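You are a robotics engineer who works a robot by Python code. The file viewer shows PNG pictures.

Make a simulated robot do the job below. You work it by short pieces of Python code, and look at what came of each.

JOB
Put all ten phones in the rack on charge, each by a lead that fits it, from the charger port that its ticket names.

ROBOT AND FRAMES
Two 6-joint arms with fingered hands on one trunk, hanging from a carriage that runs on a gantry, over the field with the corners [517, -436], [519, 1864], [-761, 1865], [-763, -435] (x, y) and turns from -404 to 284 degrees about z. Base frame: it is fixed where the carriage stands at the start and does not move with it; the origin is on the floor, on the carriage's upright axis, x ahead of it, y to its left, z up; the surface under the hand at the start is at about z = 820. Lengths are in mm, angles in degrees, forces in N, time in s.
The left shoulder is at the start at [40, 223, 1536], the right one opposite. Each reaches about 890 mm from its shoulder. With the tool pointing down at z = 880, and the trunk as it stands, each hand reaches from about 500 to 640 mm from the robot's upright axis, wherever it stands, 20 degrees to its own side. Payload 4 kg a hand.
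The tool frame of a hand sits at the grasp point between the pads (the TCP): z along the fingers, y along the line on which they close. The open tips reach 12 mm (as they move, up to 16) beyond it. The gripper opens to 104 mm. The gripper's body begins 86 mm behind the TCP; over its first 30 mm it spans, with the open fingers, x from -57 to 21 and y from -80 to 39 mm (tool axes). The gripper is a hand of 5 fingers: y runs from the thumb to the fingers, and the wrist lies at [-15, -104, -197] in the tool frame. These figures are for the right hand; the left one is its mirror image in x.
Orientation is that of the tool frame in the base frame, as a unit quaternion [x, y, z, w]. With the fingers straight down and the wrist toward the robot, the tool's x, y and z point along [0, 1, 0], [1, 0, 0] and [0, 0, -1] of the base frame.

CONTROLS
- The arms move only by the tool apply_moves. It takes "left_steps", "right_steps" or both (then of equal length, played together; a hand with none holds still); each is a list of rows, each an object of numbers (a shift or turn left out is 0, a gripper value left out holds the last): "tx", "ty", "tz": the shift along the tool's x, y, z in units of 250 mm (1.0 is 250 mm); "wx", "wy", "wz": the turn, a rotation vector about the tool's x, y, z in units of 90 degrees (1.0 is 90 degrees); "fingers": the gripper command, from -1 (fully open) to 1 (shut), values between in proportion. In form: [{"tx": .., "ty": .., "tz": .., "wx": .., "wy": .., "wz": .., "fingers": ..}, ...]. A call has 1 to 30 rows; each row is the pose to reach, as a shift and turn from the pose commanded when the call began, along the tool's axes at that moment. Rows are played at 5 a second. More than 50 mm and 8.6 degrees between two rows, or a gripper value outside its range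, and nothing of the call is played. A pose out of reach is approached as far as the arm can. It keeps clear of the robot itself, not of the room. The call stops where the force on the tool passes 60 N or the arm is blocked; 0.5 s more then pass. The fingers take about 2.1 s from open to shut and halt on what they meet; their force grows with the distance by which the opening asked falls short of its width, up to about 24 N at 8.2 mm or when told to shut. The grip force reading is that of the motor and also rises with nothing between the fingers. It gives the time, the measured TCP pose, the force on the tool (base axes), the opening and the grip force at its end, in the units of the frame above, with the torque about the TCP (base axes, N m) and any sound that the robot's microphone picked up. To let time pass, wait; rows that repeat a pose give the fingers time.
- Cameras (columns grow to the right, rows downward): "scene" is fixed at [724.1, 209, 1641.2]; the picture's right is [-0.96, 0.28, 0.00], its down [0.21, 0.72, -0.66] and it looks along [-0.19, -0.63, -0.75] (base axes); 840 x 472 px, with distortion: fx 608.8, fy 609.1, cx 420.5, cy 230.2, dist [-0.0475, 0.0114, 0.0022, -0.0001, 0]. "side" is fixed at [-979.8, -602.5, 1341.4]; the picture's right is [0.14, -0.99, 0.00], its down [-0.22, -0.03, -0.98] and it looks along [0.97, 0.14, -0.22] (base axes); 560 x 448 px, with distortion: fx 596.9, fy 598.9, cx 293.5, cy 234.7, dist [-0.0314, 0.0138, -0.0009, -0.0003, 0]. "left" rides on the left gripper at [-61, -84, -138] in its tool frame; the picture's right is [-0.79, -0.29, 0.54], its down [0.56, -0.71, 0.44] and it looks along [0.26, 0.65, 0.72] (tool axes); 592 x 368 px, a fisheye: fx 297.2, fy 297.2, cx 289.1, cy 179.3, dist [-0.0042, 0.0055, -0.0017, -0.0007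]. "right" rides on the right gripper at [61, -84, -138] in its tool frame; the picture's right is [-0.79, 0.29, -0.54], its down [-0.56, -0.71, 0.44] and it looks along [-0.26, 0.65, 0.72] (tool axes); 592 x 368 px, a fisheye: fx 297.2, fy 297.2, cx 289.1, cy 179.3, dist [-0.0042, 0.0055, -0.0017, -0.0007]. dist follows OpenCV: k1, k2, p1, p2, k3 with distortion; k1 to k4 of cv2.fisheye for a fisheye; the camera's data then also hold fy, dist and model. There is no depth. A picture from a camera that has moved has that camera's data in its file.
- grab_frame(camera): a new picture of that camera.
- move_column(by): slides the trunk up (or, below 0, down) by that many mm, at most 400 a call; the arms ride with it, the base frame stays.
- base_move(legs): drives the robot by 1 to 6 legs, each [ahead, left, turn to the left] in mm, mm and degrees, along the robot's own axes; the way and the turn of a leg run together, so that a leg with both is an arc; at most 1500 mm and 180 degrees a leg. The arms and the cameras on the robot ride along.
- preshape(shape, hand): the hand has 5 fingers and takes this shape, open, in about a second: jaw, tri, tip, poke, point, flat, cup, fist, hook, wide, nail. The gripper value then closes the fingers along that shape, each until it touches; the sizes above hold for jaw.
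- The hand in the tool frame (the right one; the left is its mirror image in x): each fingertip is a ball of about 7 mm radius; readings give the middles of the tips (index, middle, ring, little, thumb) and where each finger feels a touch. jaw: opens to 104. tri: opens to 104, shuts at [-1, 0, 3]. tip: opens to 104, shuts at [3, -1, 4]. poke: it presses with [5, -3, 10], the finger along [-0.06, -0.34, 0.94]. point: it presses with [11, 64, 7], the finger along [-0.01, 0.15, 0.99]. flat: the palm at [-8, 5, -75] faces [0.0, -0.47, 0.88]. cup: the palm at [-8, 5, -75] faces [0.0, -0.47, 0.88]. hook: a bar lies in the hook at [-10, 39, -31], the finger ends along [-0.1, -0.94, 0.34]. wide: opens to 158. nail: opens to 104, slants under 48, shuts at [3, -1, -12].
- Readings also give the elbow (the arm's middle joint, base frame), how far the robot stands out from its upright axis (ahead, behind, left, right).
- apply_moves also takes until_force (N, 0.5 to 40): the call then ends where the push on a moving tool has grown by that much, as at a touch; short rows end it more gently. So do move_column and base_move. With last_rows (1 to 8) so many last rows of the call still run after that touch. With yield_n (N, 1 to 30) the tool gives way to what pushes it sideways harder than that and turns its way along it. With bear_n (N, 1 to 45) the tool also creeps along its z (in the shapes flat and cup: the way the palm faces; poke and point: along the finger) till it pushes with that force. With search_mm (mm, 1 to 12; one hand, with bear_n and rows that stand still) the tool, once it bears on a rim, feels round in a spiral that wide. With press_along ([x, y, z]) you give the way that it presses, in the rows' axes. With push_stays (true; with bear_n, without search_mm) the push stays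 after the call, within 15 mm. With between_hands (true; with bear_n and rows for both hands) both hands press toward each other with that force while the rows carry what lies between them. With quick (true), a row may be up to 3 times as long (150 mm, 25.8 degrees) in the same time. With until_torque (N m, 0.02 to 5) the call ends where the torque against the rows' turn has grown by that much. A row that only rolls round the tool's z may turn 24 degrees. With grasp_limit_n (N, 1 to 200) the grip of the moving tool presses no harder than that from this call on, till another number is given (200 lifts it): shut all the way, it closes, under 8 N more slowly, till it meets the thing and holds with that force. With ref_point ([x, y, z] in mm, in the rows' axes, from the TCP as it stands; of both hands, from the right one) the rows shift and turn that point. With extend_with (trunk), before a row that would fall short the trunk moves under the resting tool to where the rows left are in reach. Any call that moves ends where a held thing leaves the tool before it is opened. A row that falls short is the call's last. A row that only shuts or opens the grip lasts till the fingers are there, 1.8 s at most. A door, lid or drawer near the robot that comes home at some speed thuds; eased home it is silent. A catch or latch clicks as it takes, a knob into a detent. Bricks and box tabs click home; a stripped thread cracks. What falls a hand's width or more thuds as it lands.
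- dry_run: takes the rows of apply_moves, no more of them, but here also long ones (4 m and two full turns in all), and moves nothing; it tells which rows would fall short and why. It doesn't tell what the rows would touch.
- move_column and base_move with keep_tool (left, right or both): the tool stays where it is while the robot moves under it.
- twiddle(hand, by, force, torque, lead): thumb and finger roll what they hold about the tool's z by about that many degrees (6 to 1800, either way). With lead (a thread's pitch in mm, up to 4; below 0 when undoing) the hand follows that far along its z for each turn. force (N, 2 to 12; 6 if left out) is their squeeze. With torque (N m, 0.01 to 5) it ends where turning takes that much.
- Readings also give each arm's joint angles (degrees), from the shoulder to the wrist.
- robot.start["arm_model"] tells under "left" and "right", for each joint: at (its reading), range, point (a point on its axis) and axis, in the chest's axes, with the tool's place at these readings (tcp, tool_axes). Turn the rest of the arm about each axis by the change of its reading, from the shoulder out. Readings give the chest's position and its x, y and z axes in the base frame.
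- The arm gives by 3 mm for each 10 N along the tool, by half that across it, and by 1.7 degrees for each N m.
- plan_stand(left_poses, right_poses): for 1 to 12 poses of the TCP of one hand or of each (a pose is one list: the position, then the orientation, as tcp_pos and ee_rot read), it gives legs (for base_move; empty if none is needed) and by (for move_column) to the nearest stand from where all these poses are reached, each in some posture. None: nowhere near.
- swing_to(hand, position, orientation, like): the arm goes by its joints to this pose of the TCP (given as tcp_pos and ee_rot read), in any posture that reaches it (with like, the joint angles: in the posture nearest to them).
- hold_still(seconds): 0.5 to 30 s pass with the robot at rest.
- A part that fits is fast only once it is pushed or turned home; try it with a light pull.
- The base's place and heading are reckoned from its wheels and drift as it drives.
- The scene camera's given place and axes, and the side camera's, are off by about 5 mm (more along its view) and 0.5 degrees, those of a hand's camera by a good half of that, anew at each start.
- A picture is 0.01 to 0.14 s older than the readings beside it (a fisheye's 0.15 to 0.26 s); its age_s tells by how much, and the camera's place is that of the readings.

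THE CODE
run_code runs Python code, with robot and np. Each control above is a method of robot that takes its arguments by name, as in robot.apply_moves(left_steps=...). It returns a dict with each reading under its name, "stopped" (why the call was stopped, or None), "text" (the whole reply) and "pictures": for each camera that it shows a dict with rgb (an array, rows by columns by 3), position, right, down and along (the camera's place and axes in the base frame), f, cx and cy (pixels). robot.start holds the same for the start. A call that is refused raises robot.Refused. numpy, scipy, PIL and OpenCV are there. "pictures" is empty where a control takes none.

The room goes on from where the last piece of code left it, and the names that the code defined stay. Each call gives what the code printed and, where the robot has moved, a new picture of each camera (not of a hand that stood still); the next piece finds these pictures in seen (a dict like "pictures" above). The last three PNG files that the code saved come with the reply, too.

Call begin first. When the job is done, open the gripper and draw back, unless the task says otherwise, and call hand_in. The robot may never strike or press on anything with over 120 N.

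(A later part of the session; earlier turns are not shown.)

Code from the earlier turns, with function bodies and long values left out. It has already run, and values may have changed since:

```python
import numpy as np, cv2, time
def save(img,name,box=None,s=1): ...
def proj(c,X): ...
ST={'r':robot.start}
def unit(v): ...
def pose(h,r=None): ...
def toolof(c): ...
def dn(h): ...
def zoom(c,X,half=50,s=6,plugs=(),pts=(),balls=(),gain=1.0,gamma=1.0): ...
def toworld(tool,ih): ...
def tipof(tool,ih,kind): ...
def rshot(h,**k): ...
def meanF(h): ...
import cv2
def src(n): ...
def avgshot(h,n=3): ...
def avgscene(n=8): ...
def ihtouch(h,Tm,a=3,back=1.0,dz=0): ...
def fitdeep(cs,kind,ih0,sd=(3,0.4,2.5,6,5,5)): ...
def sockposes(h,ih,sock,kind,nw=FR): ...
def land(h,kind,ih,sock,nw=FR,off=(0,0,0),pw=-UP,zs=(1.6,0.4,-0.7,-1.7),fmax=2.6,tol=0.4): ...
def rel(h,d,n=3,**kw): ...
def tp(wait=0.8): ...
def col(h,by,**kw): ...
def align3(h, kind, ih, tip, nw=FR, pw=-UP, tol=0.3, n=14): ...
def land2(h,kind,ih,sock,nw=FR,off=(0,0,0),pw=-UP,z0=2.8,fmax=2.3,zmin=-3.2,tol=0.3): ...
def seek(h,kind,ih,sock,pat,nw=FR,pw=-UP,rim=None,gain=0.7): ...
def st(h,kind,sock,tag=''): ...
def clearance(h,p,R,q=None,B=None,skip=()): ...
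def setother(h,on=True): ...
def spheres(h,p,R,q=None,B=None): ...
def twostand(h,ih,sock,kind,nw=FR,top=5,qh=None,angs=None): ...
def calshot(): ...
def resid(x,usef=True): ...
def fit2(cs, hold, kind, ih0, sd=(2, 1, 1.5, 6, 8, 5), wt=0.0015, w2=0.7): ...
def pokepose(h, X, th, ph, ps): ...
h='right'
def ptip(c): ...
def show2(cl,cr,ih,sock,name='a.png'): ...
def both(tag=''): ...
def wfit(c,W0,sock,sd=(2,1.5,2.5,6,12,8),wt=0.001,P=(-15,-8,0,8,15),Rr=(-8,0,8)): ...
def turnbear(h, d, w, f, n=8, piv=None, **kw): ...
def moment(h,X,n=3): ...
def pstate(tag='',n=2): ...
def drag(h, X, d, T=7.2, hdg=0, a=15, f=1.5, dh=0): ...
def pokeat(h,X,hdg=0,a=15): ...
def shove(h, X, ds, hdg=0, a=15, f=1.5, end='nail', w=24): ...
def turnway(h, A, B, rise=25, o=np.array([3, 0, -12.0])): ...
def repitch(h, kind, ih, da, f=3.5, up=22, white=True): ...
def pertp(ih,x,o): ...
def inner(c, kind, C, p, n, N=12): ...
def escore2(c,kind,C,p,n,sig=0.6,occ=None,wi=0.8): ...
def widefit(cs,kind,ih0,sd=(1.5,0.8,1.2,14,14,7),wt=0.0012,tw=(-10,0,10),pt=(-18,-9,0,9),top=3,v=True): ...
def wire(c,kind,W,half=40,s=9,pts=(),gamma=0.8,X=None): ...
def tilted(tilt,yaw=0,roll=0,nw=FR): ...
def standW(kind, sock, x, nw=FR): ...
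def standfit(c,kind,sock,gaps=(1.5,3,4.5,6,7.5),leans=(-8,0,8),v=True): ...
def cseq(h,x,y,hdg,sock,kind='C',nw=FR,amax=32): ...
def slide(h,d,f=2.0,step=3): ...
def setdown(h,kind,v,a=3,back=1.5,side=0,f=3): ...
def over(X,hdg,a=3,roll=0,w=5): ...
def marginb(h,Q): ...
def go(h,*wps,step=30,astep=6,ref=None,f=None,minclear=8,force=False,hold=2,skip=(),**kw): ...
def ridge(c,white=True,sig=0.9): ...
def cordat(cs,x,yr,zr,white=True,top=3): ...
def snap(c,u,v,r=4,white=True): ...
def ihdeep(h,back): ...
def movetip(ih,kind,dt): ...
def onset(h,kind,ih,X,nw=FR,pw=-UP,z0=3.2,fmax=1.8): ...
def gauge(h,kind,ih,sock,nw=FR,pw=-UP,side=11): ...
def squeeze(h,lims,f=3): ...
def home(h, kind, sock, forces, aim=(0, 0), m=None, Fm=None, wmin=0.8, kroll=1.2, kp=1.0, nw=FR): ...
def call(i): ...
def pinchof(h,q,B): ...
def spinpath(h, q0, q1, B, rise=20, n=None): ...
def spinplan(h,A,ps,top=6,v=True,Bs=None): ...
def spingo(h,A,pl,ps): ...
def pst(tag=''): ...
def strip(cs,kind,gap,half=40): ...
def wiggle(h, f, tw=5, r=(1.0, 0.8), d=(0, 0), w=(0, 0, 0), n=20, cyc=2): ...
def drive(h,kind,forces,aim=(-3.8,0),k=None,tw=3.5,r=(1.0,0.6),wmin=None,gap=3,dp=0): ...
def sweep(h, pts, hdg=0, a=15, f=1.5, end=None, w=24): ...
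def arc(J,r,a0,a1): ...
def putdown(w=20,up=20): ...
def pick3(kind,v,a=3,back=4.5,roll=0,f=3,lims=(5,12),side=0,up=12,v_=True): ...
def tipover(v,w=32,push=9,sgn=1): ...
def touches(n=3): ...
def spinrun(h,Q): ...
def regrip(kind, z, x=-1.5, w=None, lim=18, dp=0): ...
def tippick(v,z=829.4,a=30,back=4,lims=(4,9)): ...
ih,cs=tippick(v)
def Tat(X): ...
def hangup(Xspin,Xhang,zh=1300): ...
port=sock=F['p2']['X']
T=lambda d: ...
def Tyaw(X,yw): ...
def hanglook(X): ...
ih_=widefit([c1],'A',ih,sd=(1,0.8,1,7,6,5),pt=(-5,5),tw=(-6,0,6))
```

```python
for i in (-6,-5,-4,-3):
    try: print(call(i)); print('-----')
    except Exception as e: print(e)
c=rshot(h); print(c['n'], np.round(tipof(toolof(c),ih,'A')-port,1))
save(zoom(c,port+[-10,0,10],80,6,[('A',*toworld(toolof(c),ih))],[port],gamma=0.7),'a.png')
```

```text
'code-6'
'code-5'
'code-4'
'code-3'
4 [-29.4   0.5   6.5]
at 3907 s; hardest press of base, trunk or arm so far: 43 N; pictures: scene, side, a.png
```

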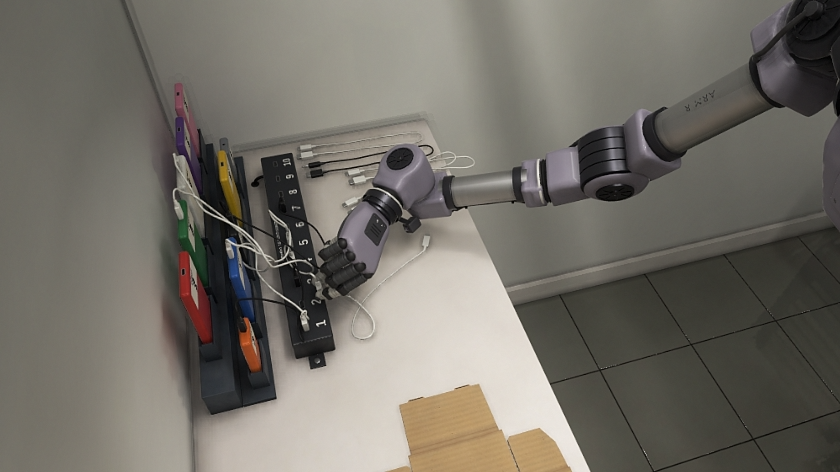

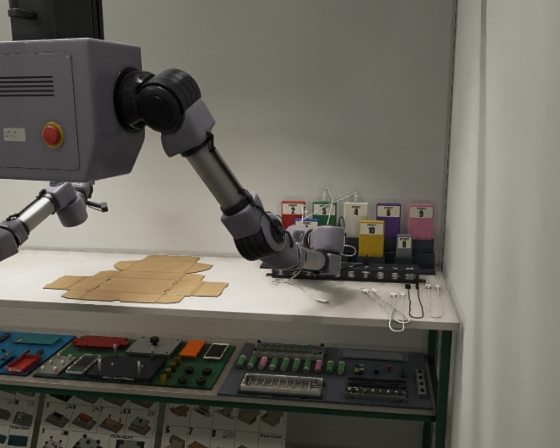

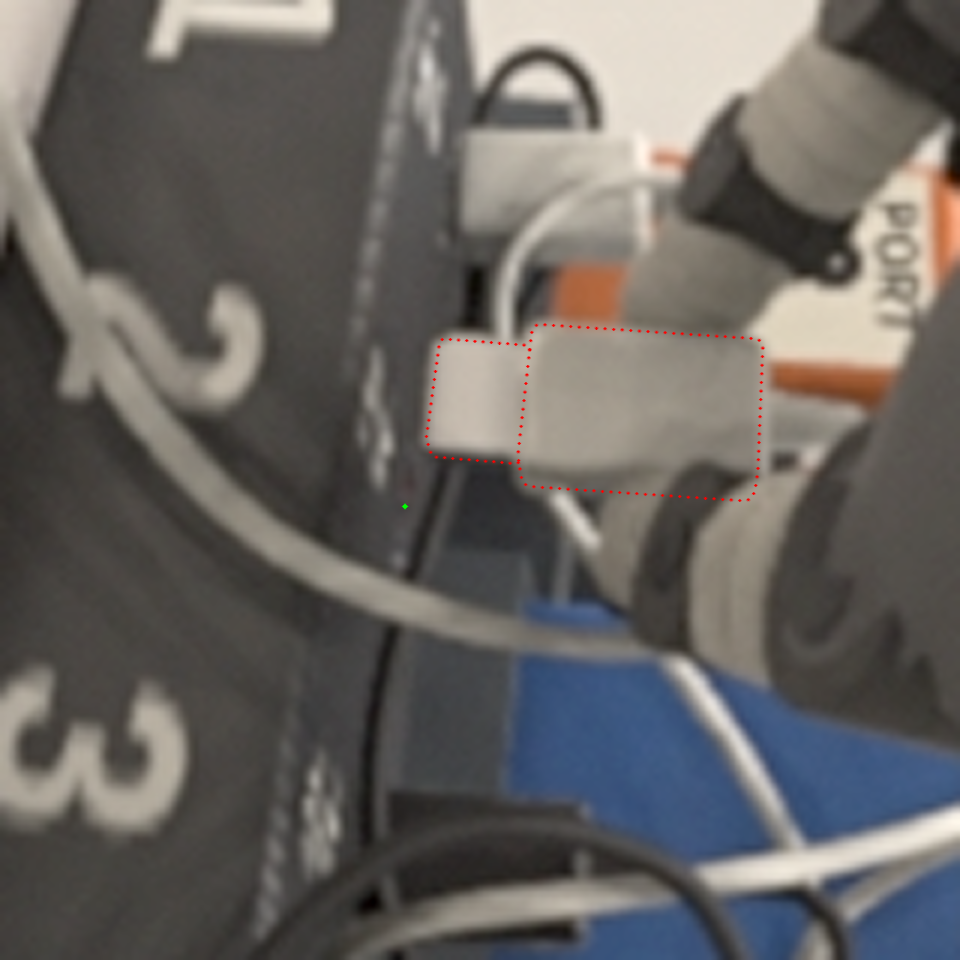

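```python
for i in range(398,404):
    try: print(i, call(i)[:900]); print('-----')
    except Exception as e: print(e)
s1=avgscene(); save(zoom(s1,port,45,11,[('A',*toworld(toolof(c),ih))],[port],gamma=0.6),'a.png')
```

```text
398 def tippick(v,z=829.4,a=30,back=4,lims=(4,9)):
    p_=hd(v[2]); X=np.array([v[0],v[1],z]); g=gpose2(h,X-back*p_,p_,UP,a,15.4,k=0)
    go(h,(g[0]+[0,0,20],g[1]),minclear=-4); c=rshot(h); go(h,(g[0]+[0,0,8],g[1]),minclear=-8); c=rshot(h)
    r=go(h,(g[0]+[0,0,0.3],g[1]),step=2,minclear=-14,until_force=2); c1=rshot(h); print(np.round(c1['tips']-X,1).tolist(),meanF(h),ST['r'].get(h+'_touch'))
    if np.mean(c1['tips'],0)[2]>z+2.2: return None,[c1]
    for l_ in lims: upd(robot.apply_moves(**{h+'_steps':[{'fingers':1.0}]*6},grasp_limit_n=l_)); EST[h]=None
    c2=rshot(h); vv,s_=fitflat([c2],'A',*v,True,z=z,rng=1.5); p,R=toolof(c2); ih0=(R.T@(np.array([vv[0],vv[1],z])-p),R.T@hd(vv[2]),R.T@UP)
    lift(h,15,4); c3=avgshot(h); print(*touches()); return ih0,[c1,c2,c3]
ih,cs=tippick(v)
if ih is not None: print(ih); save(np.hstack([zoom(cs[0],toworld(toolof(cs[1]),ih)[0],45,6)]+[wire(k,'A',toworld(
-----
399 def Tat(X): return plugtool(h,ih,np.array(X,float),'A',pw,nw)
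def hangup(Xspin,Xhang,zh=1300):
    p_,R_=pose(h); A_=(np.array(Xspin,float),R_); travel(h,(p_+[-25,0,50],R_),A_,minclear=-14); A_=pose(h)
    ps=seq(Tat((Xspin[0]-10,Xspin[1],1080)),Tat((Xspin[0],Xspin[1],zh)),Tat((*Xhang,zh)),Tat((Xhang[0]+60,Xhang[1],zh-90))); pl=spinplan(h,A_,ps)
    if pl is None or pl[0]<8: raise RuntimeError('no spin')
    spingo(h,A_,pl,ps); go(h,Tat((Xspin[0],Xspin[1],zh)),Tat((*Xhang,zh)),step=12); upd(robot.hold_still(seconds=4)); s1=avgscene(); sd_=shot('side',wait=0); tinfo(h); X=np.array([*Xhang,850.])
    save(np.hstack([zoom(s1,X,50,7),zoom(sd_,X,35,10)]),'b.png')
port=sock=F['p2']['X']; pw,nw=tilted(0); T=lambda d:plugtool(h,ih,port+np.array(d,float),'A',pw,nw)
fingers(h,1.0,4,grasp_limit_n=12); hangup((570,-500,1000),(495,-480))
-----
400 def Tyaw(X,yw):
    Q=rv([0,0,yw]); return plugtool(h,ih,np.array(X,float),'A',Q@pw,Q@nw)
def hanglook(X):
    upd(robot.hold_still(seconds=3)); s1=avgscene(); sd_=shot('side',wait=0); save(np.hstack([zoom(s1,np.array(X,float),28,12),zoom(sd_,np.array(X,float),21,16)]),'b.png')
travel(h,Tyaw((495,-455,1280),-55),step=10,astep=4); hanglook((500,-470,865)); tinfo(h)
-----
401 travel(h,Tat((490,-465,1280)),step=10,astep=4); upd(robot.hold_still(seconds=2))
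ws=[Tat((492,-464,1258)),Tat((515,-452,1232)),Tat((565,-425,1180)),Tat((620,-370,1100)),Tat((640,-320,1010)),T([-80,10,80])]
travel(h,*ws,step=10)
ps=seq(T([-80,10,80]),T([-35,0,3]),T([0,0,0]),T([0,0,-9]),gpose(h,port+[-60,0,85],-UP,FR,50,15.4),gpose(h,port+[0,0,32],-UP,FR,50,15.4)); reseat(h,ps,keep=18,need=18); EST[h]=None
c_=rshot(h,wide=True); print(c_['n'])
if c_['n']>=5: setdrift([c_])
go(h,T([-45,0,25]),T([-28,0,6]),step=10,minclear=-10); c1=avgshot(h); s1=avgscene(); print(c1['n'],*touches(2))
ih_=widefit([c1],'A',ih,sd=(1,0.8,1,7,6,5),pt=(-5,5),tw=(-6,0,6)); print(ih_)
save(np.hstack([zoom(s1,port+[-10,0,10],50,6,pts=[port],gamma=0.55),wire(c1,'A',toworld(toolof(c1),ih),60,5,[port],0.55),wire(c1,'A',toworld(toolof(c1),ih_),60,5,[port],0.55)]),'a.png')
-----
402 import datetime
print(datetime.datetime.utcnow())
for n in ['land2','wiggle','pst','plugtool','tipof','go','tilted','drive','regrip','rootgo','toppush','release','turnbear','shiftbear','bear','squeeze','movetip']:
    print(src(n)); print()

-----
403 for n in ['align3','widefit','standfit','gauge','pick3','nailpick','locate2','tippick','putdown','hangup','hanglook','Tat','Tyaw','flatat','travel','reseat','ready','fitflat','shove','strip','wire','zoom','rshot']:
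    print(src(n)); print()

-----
at 3907 s; hardest press of base, trunk or arm so far: 43 N; pictures: a.png
```

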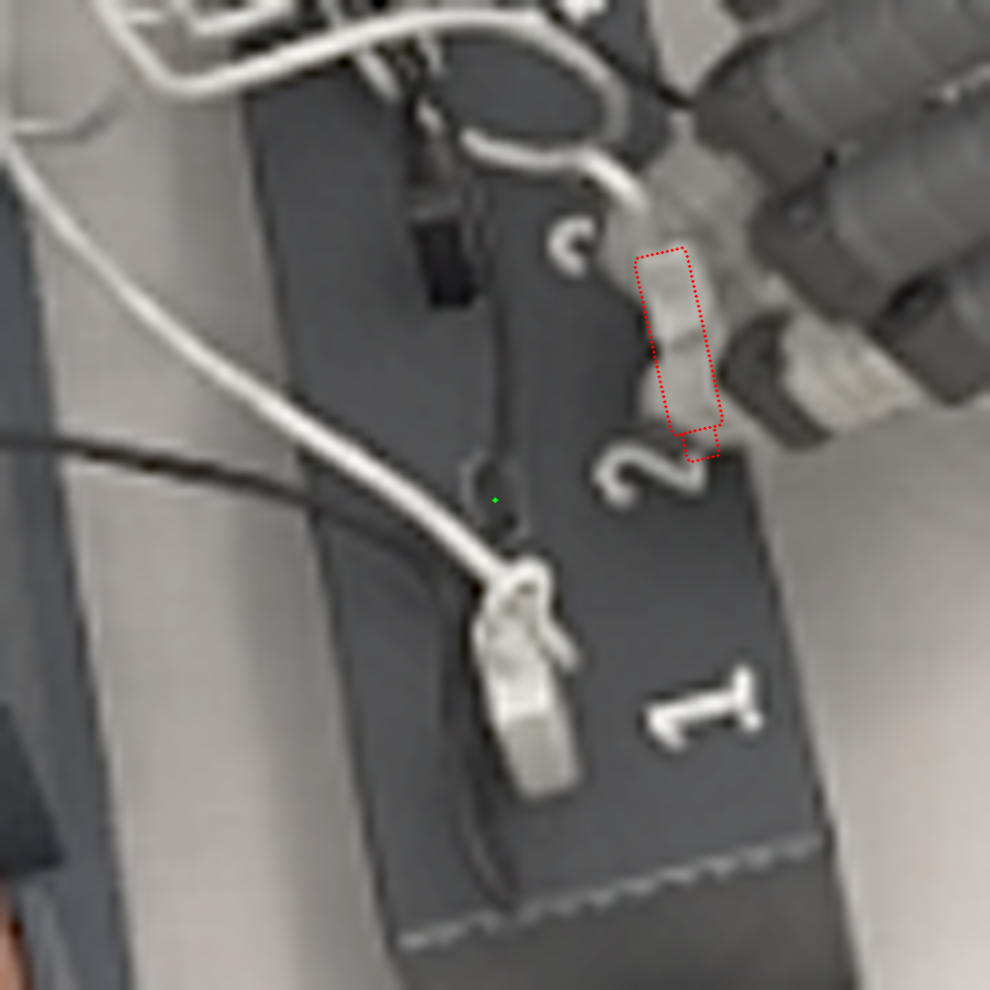

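```python
print(src('onset'))
pw,nw=tilted(0,yaw=0)
ihm=(0.5*(ih[0]+ih_[0]),unit(ih[1]+ih_[1]),unit(ih[2]+ih_[2])); ihm=(ihm[0],ihm[1],unit(ihm[2]-ihm[1]*(ihm[1]@ihm[2]))); ih_old=ih; ih=ihm
c,e,d,tot=land2(h,'A',ih,port+[-14,0,0],nw,pw=pw,zmin=-3,fmax=1.2,tol=0.6)
k=pst(); save(wire(k,'A',toworld(toolof(k),ih),50,8,[port],0.6),'a.png')
```

```text
#307 def onset(h,kind,ih,X,nw=FR,pw=-UP,z0=3.2,fmax=1.8):
    c,e,es=align3(h,kind,ih,X+[0,0,z0],nw,pw,0.9); upd(robot.hold_still(seconds=1.5)); F0=meanF(h); z=e[2]+z0; log=[]; tot=0
    for i in range(10):
        by=-0.8; col(h,by); tot+=by; c=rshot(h,wait=1.0); e=tipof(toolof(c),ih,kind)-X; Fz=(meanF(h)-F0)[2]; log.append((round(float(e[2]),2),round(float(Fz),2)))
        if Fz>fmax or e[2]<-3.5: break
    pts=[(z_,f_) for z_,f_ in log if f_>0.55]; z=np.mean([z_+0.42*f_ for z_,f_ in pts]) if pts else None
    print(' onset',log,'->',None if z is None else round(z,2)); col(h,-tot); return z,c

 land [0 0] 3 [([-0.1, -0.0, -0.5], [0.4, -0.2, 0.5]), ([0.2, -0.0, -1.0], [0.3, 0.0, 1.7])] d -1.5
 pinch [-14.3  -0.3  24. ] F [0.2 0.2 2.2] yaw 2.1 roll -2.8 pitch 29 w 8.2 n 4
at 3916 s; hardest press of base, trunk or arm so far: 43 N; pictures: scene, right, left, side, a.png
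```

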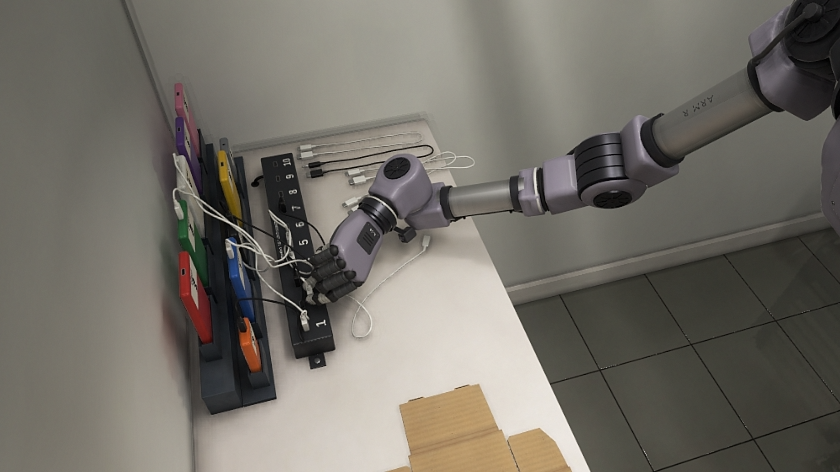

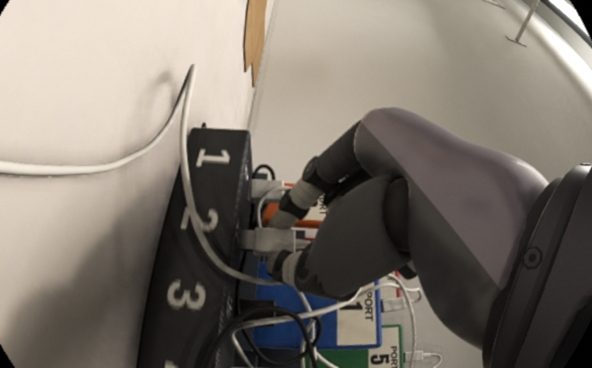

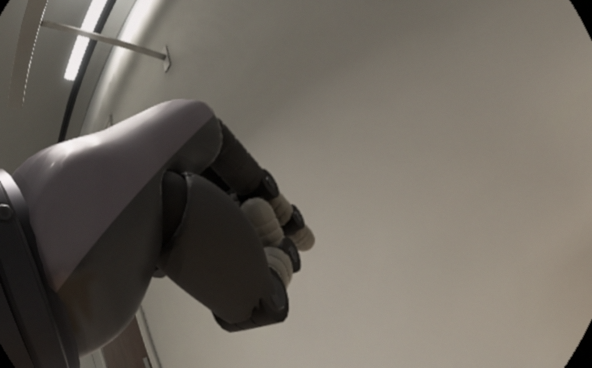

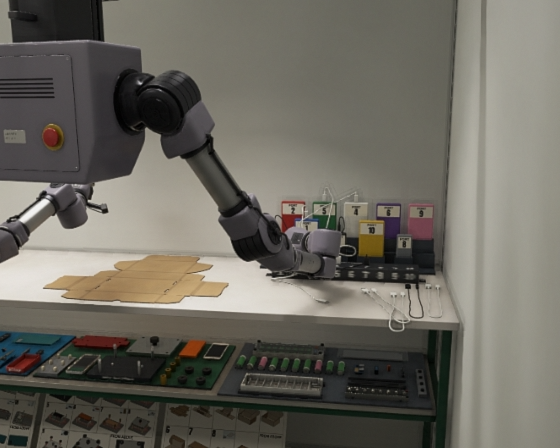

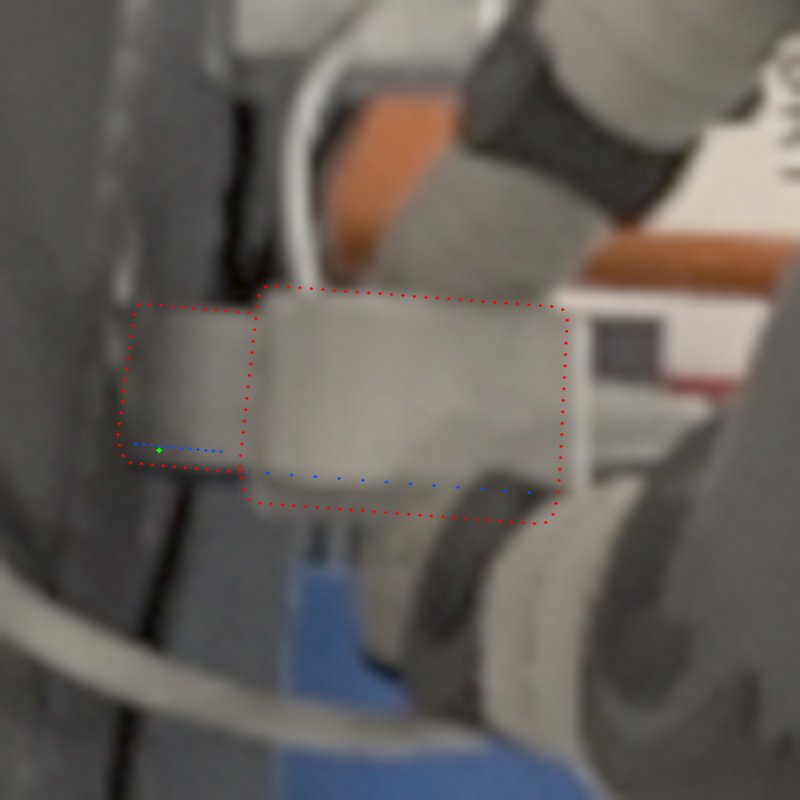

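```python
col(h,1.8); c=rshot(h,wait=0.7); e=tipof(toolof(c),ih,'A')-port; print(np.round(e,1))
go(h,T([-6,0,0.8]),T([3,0,0.8]),step=2,minclear=-14); c1=rshot(h,wait=0.7); print(np.round(tipof(toolof(c1),ih,'A')-port,1),meanF(h))
c,e,d,tot=land2(h,'A',ih,port,nw,pw=pw,z0=1.2,zmin=-4.5,fmax=2.0,tol=0.35)
k=pst(); s1=avgscene(); save(np.hstack([wire(c1,'A',toworld(toolof(c1),ih),50,6,[port],0.6),wire(k,'A',toworld(toolof(k),ih),50,6,[port],0.6),zoom(s1,port,30,10,pts=[port],gamma=0.6)]),'a.png')
```

```text
[-14.1  -0.1  -0.3]
[2.6 0.3 1.5] [0.05 0.67 1.  ]
 land [0 0] 3 [([0.2, -0.3, 0.2], [-0.1, 0.1, 0.2]), ([0.5, -0.2, -0.7], [-0.3, -0.1, 0.4]), ([0.4, -0.4, -1.1], [0.2, -0.0, 1.9]), ([0.4, -0.5, -1.5], [-0.1, 0.7, 2.8])] d -1.3
 pinch [-0.5 -1.  23.8] F [0.3 0.5 2.8] yaw -1.9 roll -4.0 pitch 29 w 7.8 n 4
at 3932 s; hardest press of base, trunk or arm so far: 43 N; pictures: scene, right, side, a.png
```

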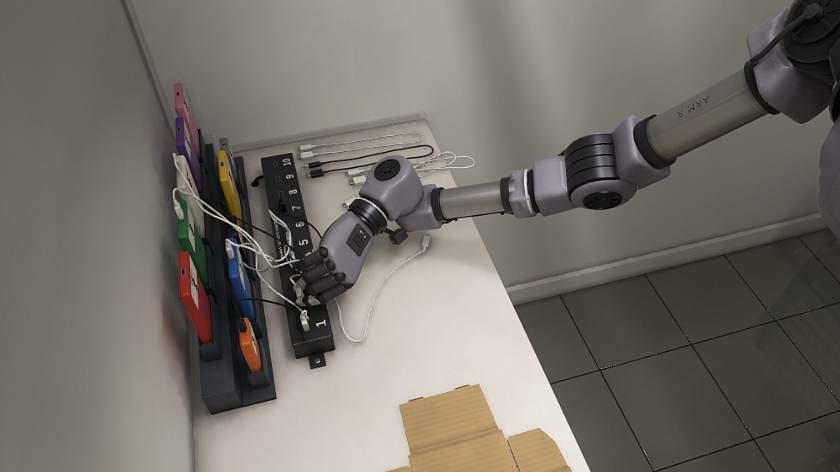

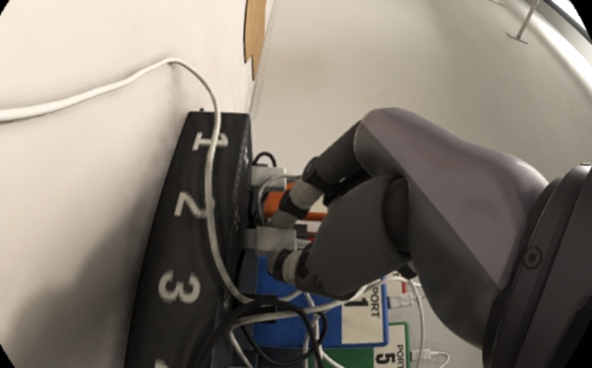

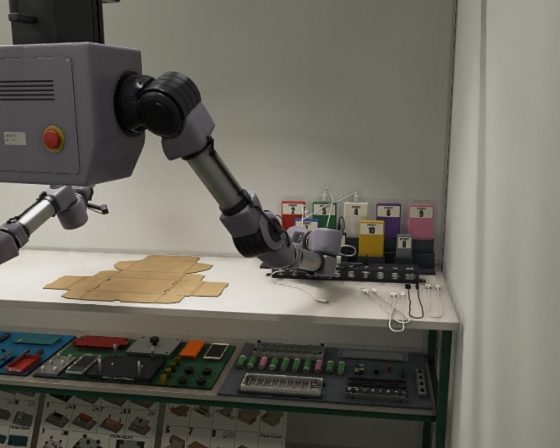

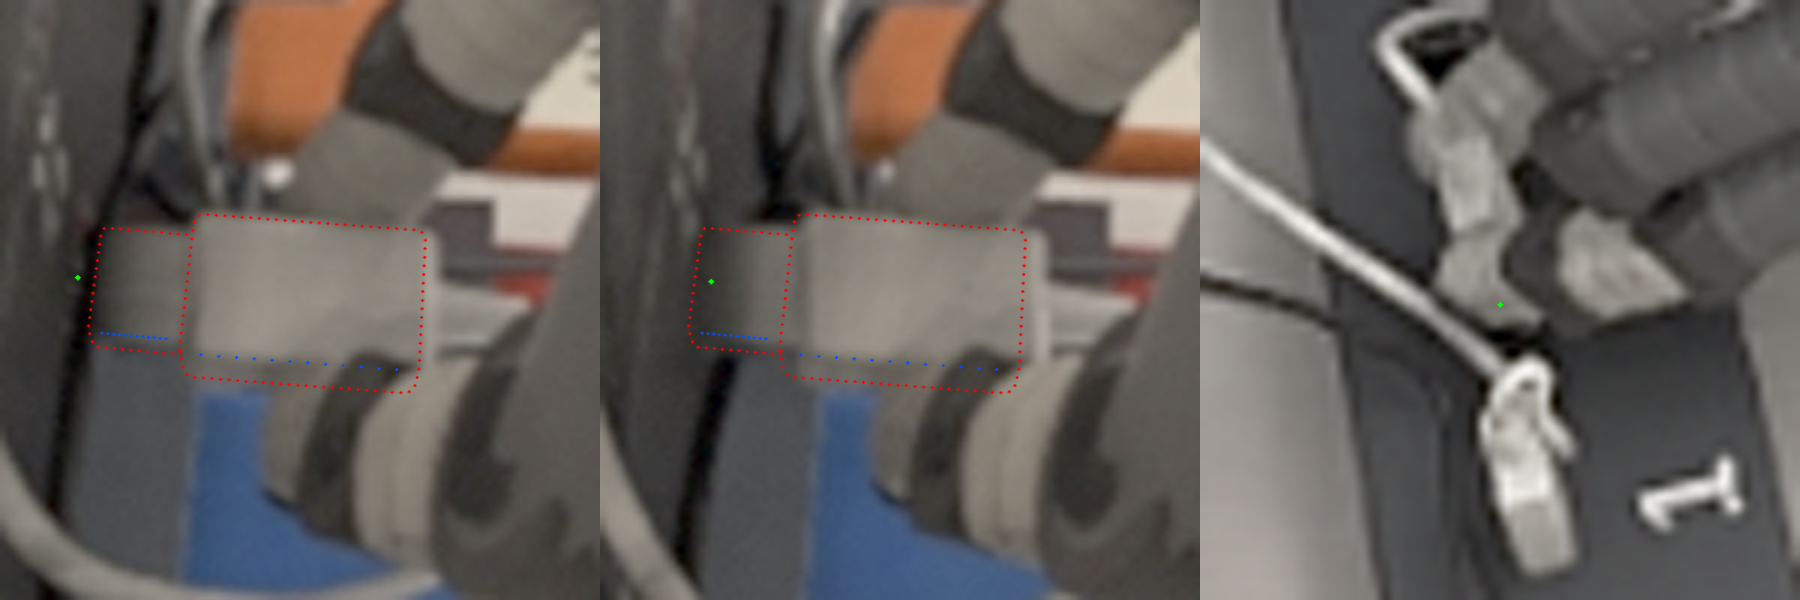

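```python
col(h,2.5); c1=avgshot(h); s1=avgscene(); print(c1['n'],*touches(2))
ih_=widefit([c1],'A',ih,sd=(1.5,0.8,1,7,8,5),pt=(-8,0,8),tw=(-6,0,6)); print(ih_)
W1=toworld(toolof(c1),ih); W2=toworld(toolof(c1),ih_); print(np.round(tipof(toolof(c1),ih_,'A')-port,1),np.round(W2[1],2),np.round(W2[2],2))
save(np.hstack([zoom(s1,port+[0,0,15],25,12,[('A',*W2)],pts=[port],gamma=0.7),wire(c1,'A',W1,40,15,[port],0.55)[::2,::2],wire(c1,'A',W2,40,15,[port],0.55)[::2,::2]]),'a.png')
```

```text
4 [5.2 6.6 3.6] [ 1.  -8.8  4.1] 7.9 [[6.3, 11.0, 5.6], [-0.4, -14.0, 3.8]]
 wide [(0.205, [-1.0, -1.1, 0.2, 3.5, -7.1, 1.0]), (0.204, [-1.1, -1.2, 0.9, 0.3, 8.7, -5.2]), (0.183, [-1.3, -1.1, 0.1, 1.1, 0.7, -2.7])]
(array([ 5.19, -0.62,  5.38]), array([ 0.88, -0.27,  0.38]), array([ 0.39, -0.04, -0.92]))
[-3.   0.2  0.9] [-0.12 -0.01 -0.99] [-0.99  0.06  0.12]
at 3935 s; hardest press of base, trunk or arm so far: 43 N; pictures: scene, side, a.png
```

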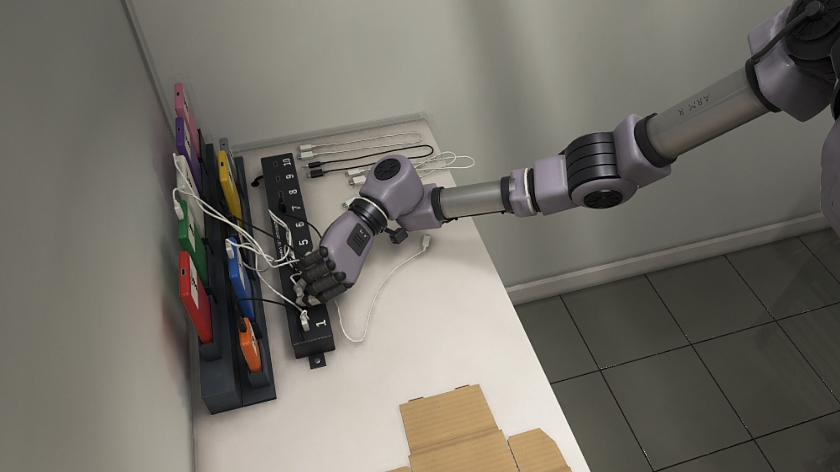

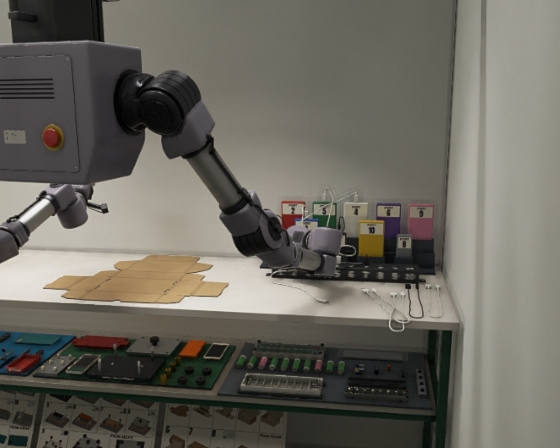

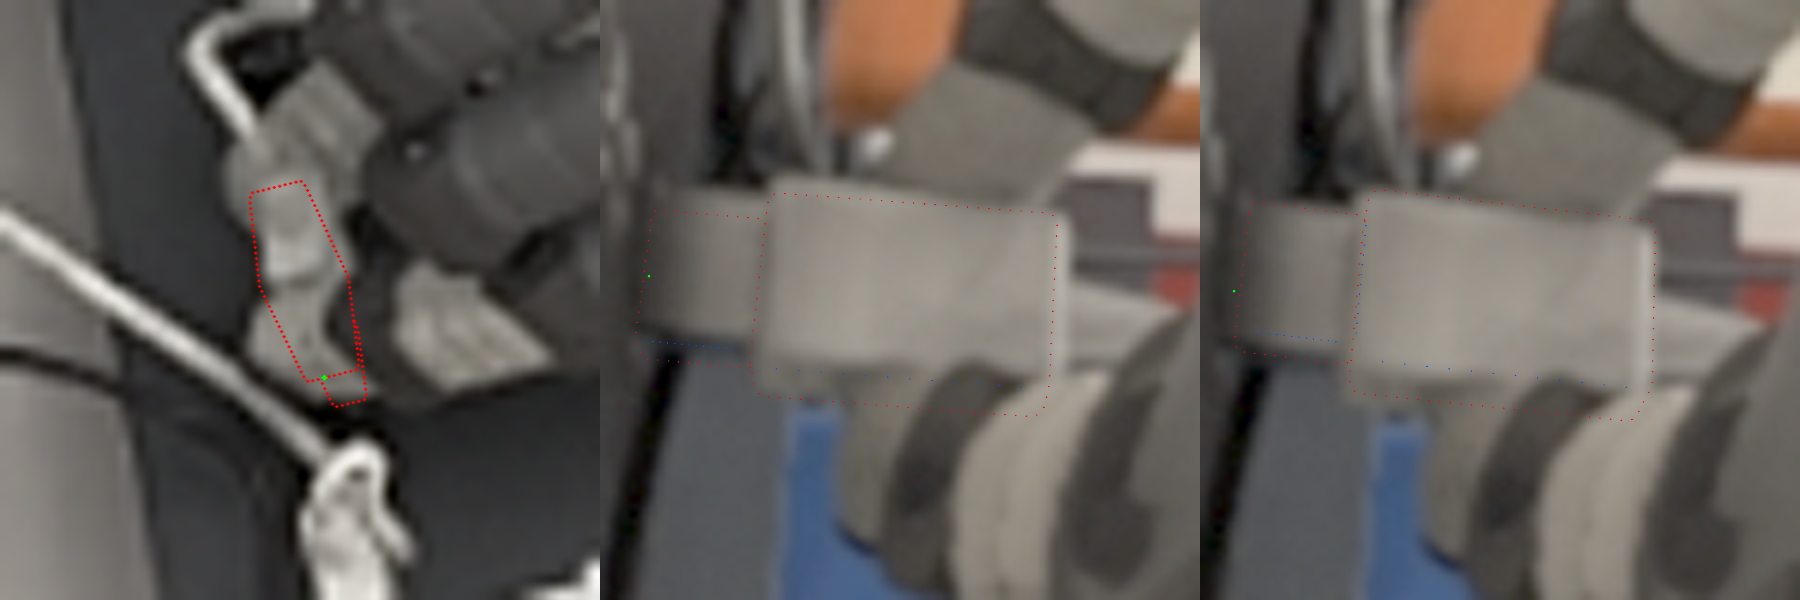

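```python
ih=ih_
go(h,T([-2,0,0.4]),T([0.3,0,0.4]),step=1.5,astep=3,minclear=-14); c1=rshot(h,wait=0.7); print(np.round(tipof(toolof(c1),ih,'A')-port,1),meanF(h))
c,e,d,tot=land2(h,'A',ih,port,nw,pw=pw,z0=0.6,zmin=-4.5,fmax=2.0,tol=0.35)
k=pst(); s1=avgscene(); save(np.hstack([wire(c1,'A',toworld(toolof(c1),ih),50,6,[port],0.6),wire(k,'A',toworld(toolof(k),ih),50,6,[port],0.6),zoom(s1,port,30,10,[('A',*toworld(toolof(k),ih))],pts=[port],gamma=0.6)]),'a.png')
```

```text
[-0.4  0.7  0.2] [ 0.04 -0.2   0.36]
 land [0 0] 9 [([-0.4, -0.1, -0.1], [0.1, 0.5, 1.7]), ([-0.1, 0.1, -1.3], [0.3, 0.7, 1.9]), ([0.1, 0.1, -1.7], [-0.0, 1.0, 3.5])] d -1.0
 pinch [-0.3 -0.  22.8] F [-0.1  0.5  2.5] yaw 1.6 roll -2.5 pitch 22 w 8.4 n 4
at 3956 s; hardest press of base, trunk or arm so far: 43 N; pictures: scene, right, left, side, a.png
```

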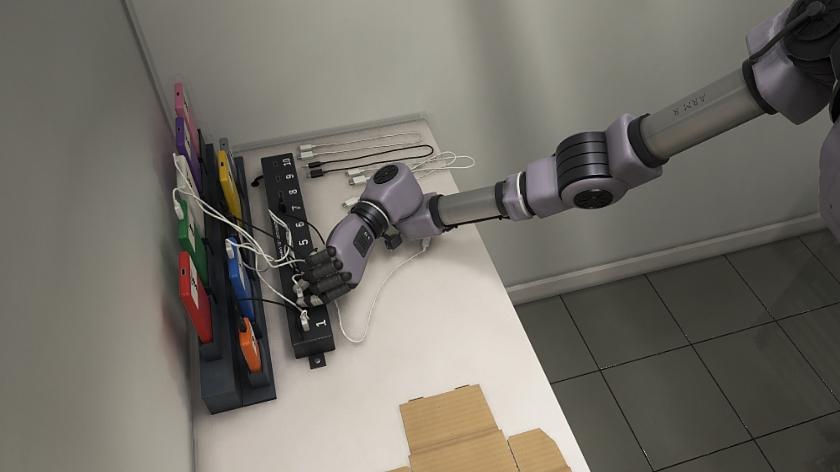

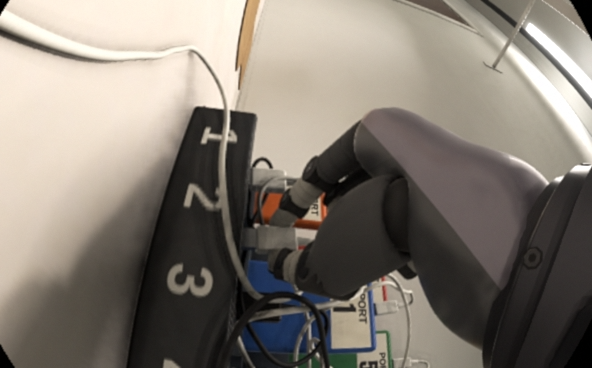

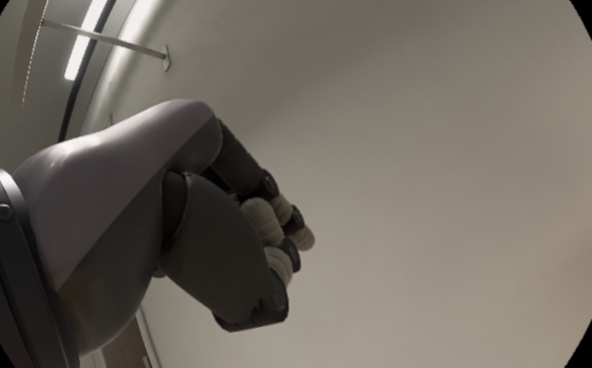

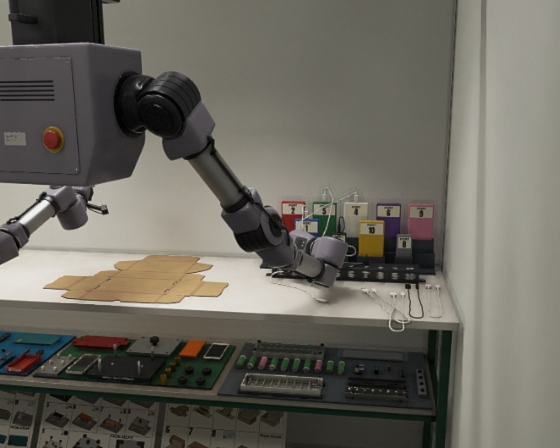

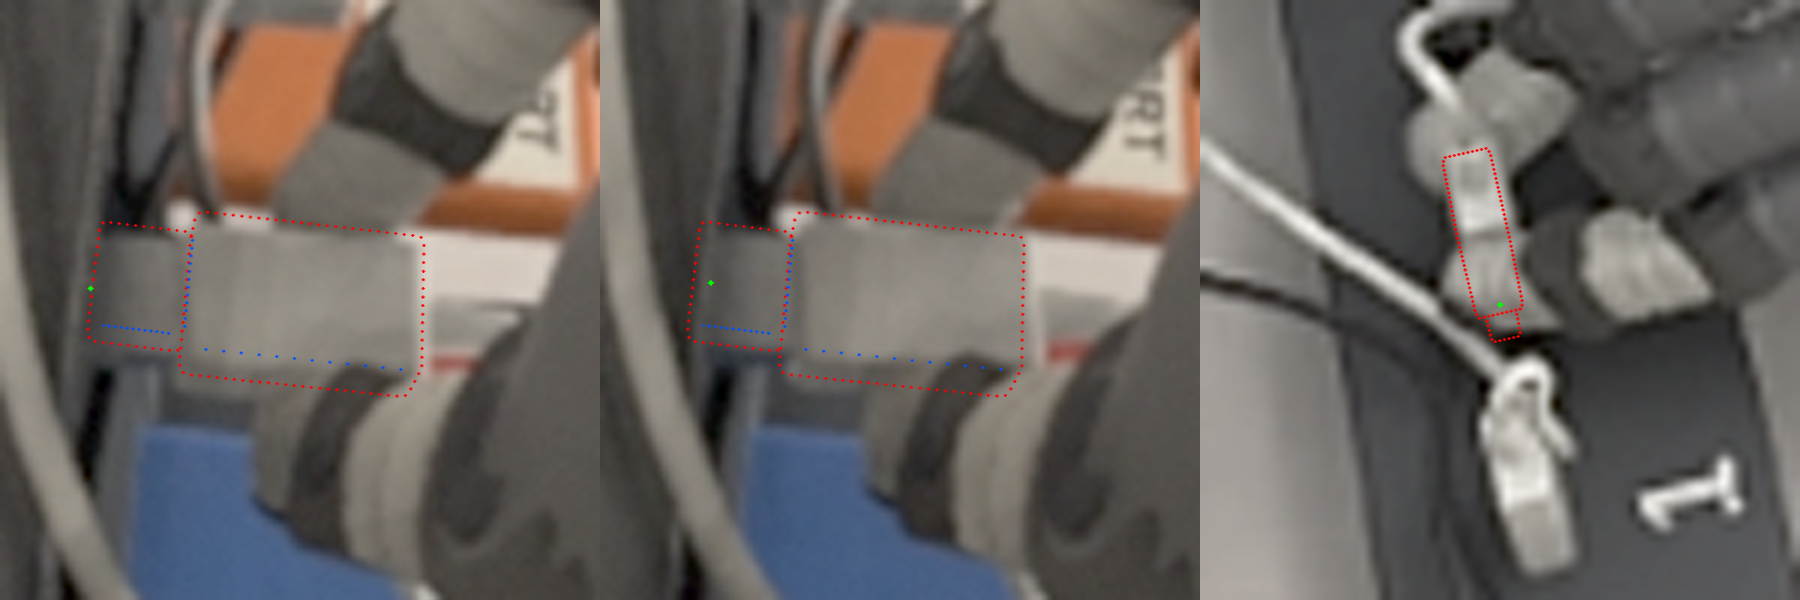

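```python
c0=avgshot(h); i0=widefit([c0],'A',ih,sd=(1.5,1.2,1,7,10,5),pt=(-8,0,8),tw=(-6,0,6)); W0=toworld(toolof(c0),i0); print(np.round(tipof(toolof(c0),i0,'A')-port,1),np.round(W0[1],2),np.round(W0[2],2))
col(h,4.5); c1=avgshot(h); print(c1['n'],*touches(2),meanF(h))
ih_=widefit([c1],'A',ih,sd=(1.5,1.2,1,7,10,5),pt=(-8,0,8),tw=(-6,0,6)); print(ih_)
W2=toworld(toolof(c1),ih_); print(np.round(tipof(toolof(c1),ih_,'A')-port,1),np.round(W2[1],2),np.round(W2[2],2))
save(np.hstack([wire(c0,'A',W0,40,11,[port],0.55),wire(c1,'A',W2,40,11,[port],0.55)]),'a.png')
```

```text
wide [(0.218, [-0.4, 0.3, 0.6, -4.7, -9.4, 5.2]), (0.216, [-0.5, -0.4, -0.0, -3.5, -6.5, 4.5]), (0.186, [-0.5, -0.4, 0.9, -3.1, 5.3, 1.3])]
[-4.4 -2.6 -0.9] [-0.15 -0.1  -0.98] [-0.98 -0.08  0.16]
4 [5.4 7.  4.4] [ 1.7 -8.   3.8] 8.4 [[6.4, 11.8, 5.3], [1.0, -13.4, 3.0]] [-0.11  0.24 -0.24]
 wide [(0.235, [0.0, -1.4, 0.1, -6.2, -7.4, 1.9]), (0.216, [-0.1, -0.9, -0.1, 0.4, -0.2, -1.0]), (0.198, [0.5, -1.1, 0.1, -5.7, 7.7, -6.1])]
(array([5.69, 0.63, 5.17]), array([ 0.91, -0.31,  0.26]), array([ 0.24, -0.11, -0.97]))
[-2.9  0.5  2. ] [-0.12 -0.04 -0.99] [-0.99 -0.11  0.13]
at 3959 s; hardest press of base, trunk or arm so far: 43 N; pictures: scene, right, left, side, a.png
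```

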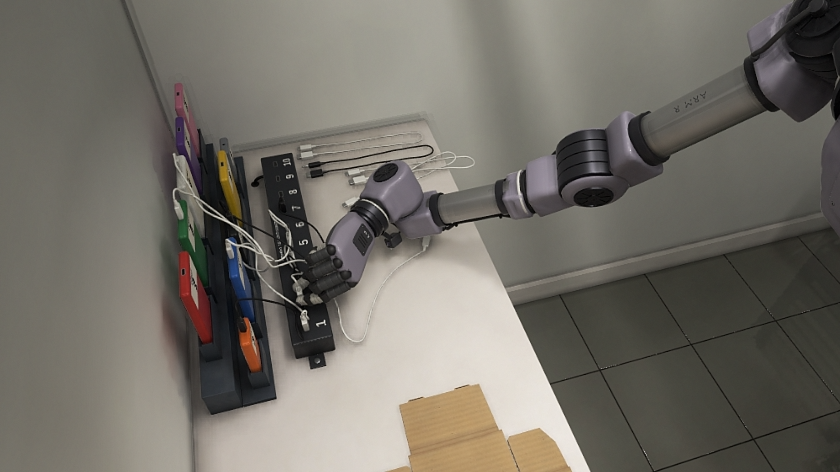

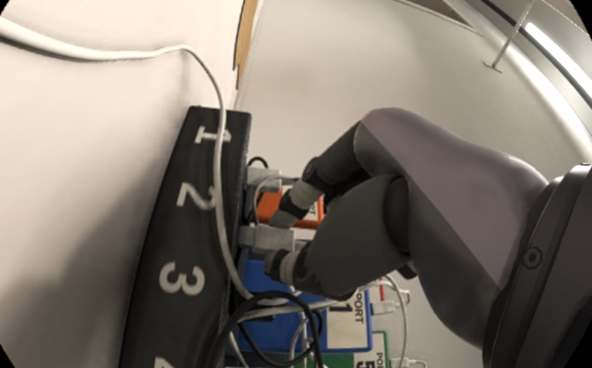

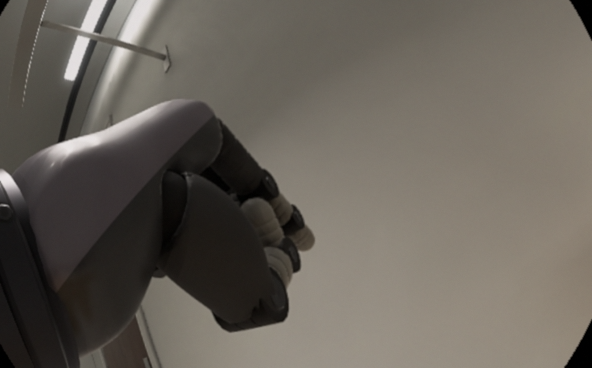

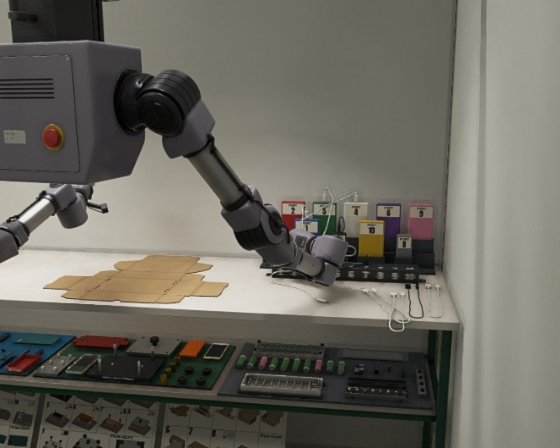

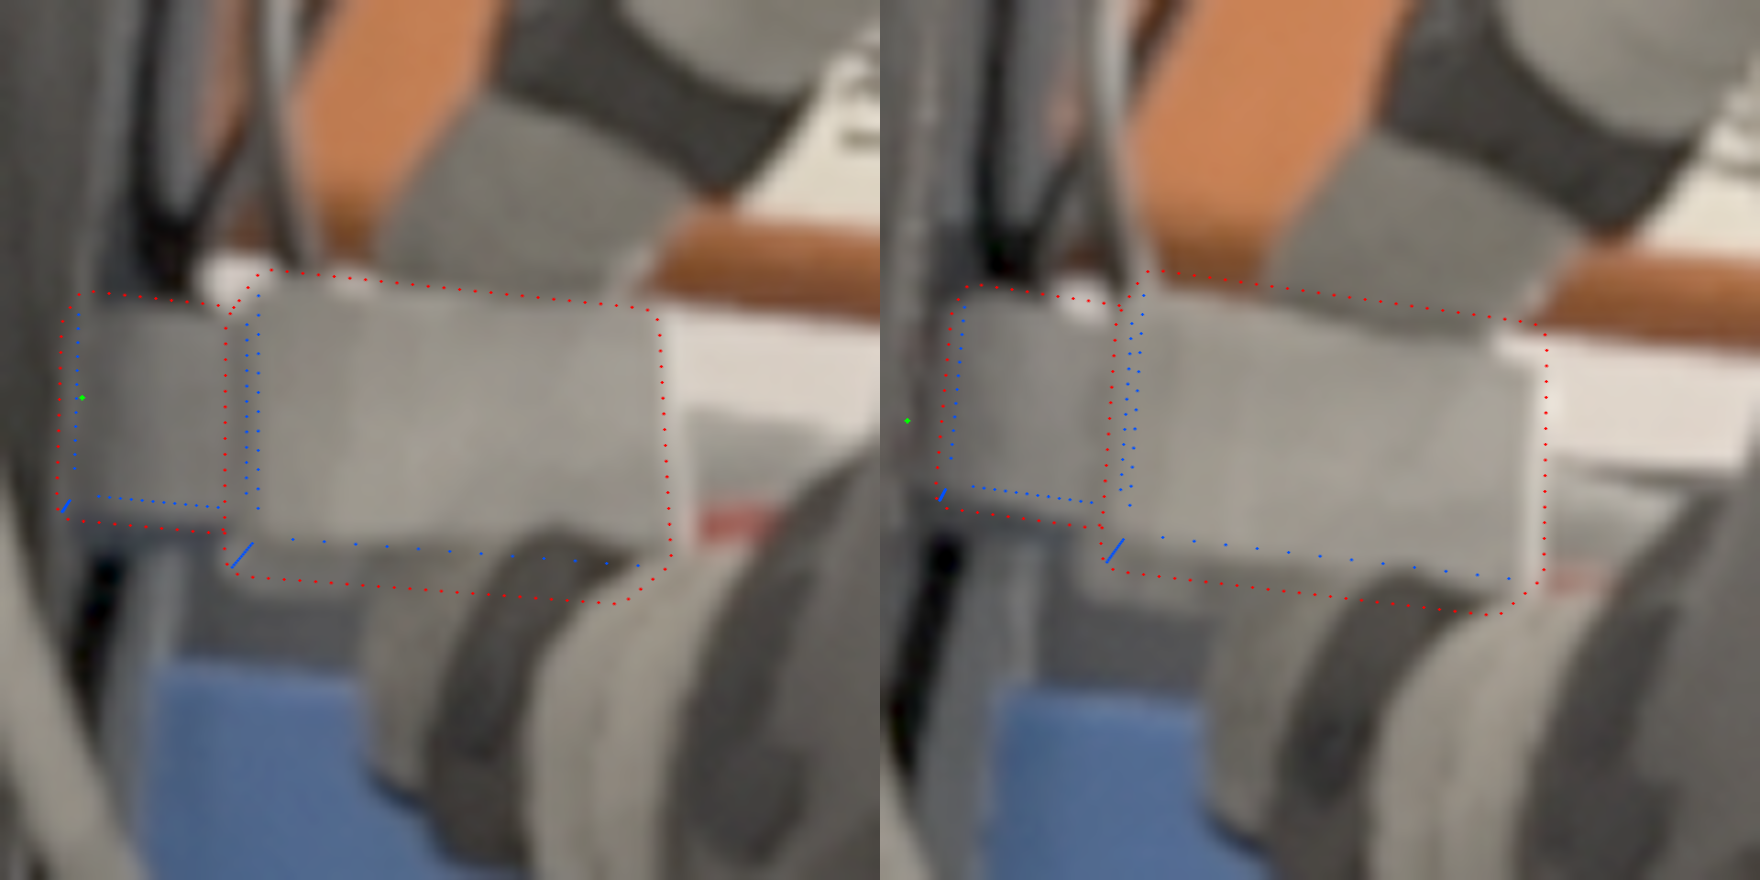

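```python
def pinch_to(X,n=2,step=1.5):
    for i in range(n):
        c=rshot(h,wait=0.5); m=np.mean(c['tips'],0); p,R=pose(h); go(h,(np.array(X)+(p-m),R),step=step,minclear=-14)
    c=avgshot(h); return c
cs=[]
for X in ([-3,0,25.3],[0,0,25.3],[3,0,25.3]):
    c=pinch_to(port+X); cs.append(c); print(np.round(np.mean(c['tips'],0)-port,1),meanF(h),ST['r'][h+'_fingertips'][0],ST['r'][h+'_fingertips'][4])
u,v=np.round(proj(cs[0],toworld(toolof(cs[0]),ih)[0])).astype(int)
def crop(c,u,v,half=40,s=7,g=0.6):
    im=c['rgb'][v-half:v+half,u-half:u+half]; im=np.clip(255*(im/255.)**g,0,255).astype(np.uint8); im=cv2.resize(im,None,fx=s,fy=s,interpolation=cv2.INTER_CUBIC).copy()
    for k in range(0,2*half,10): cv2.line(im,(0,k*s),(8,k*s),(255,0,0)); cv2.line(im,(k*s,0),(k*s,8),(255,0,0))
    for a in range(10,2*half,10):
        for b in range(10,2*half,10): cv2.circle(im,(a*s,b*s),1,(255,0,0),-1)
    return im
save(np.hstack([crop(c,u,v) for c in cs]),'a.png')
```

```text
[-2.7 -0.5 25.9] [-0.01  0.27  0.19] [6.4, 11.1, 5.4] [-2.0, -12.8, 2.3]
[-0.4  0.3 24.8] [-0.17 -0.13  0.04] [6.4, 11.1, 5.4] [-0.6, -12.7, 2.4]
[ 1.2 -0.8 25.4] [0.15 0.32 0.12] [6.4, 11.1, 5.4] [-0.6, -12.7, 2.4]
at 3971 s; hardest press of base, trunk or arm so far: 43 N; pictures: scene, side, a.png
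```

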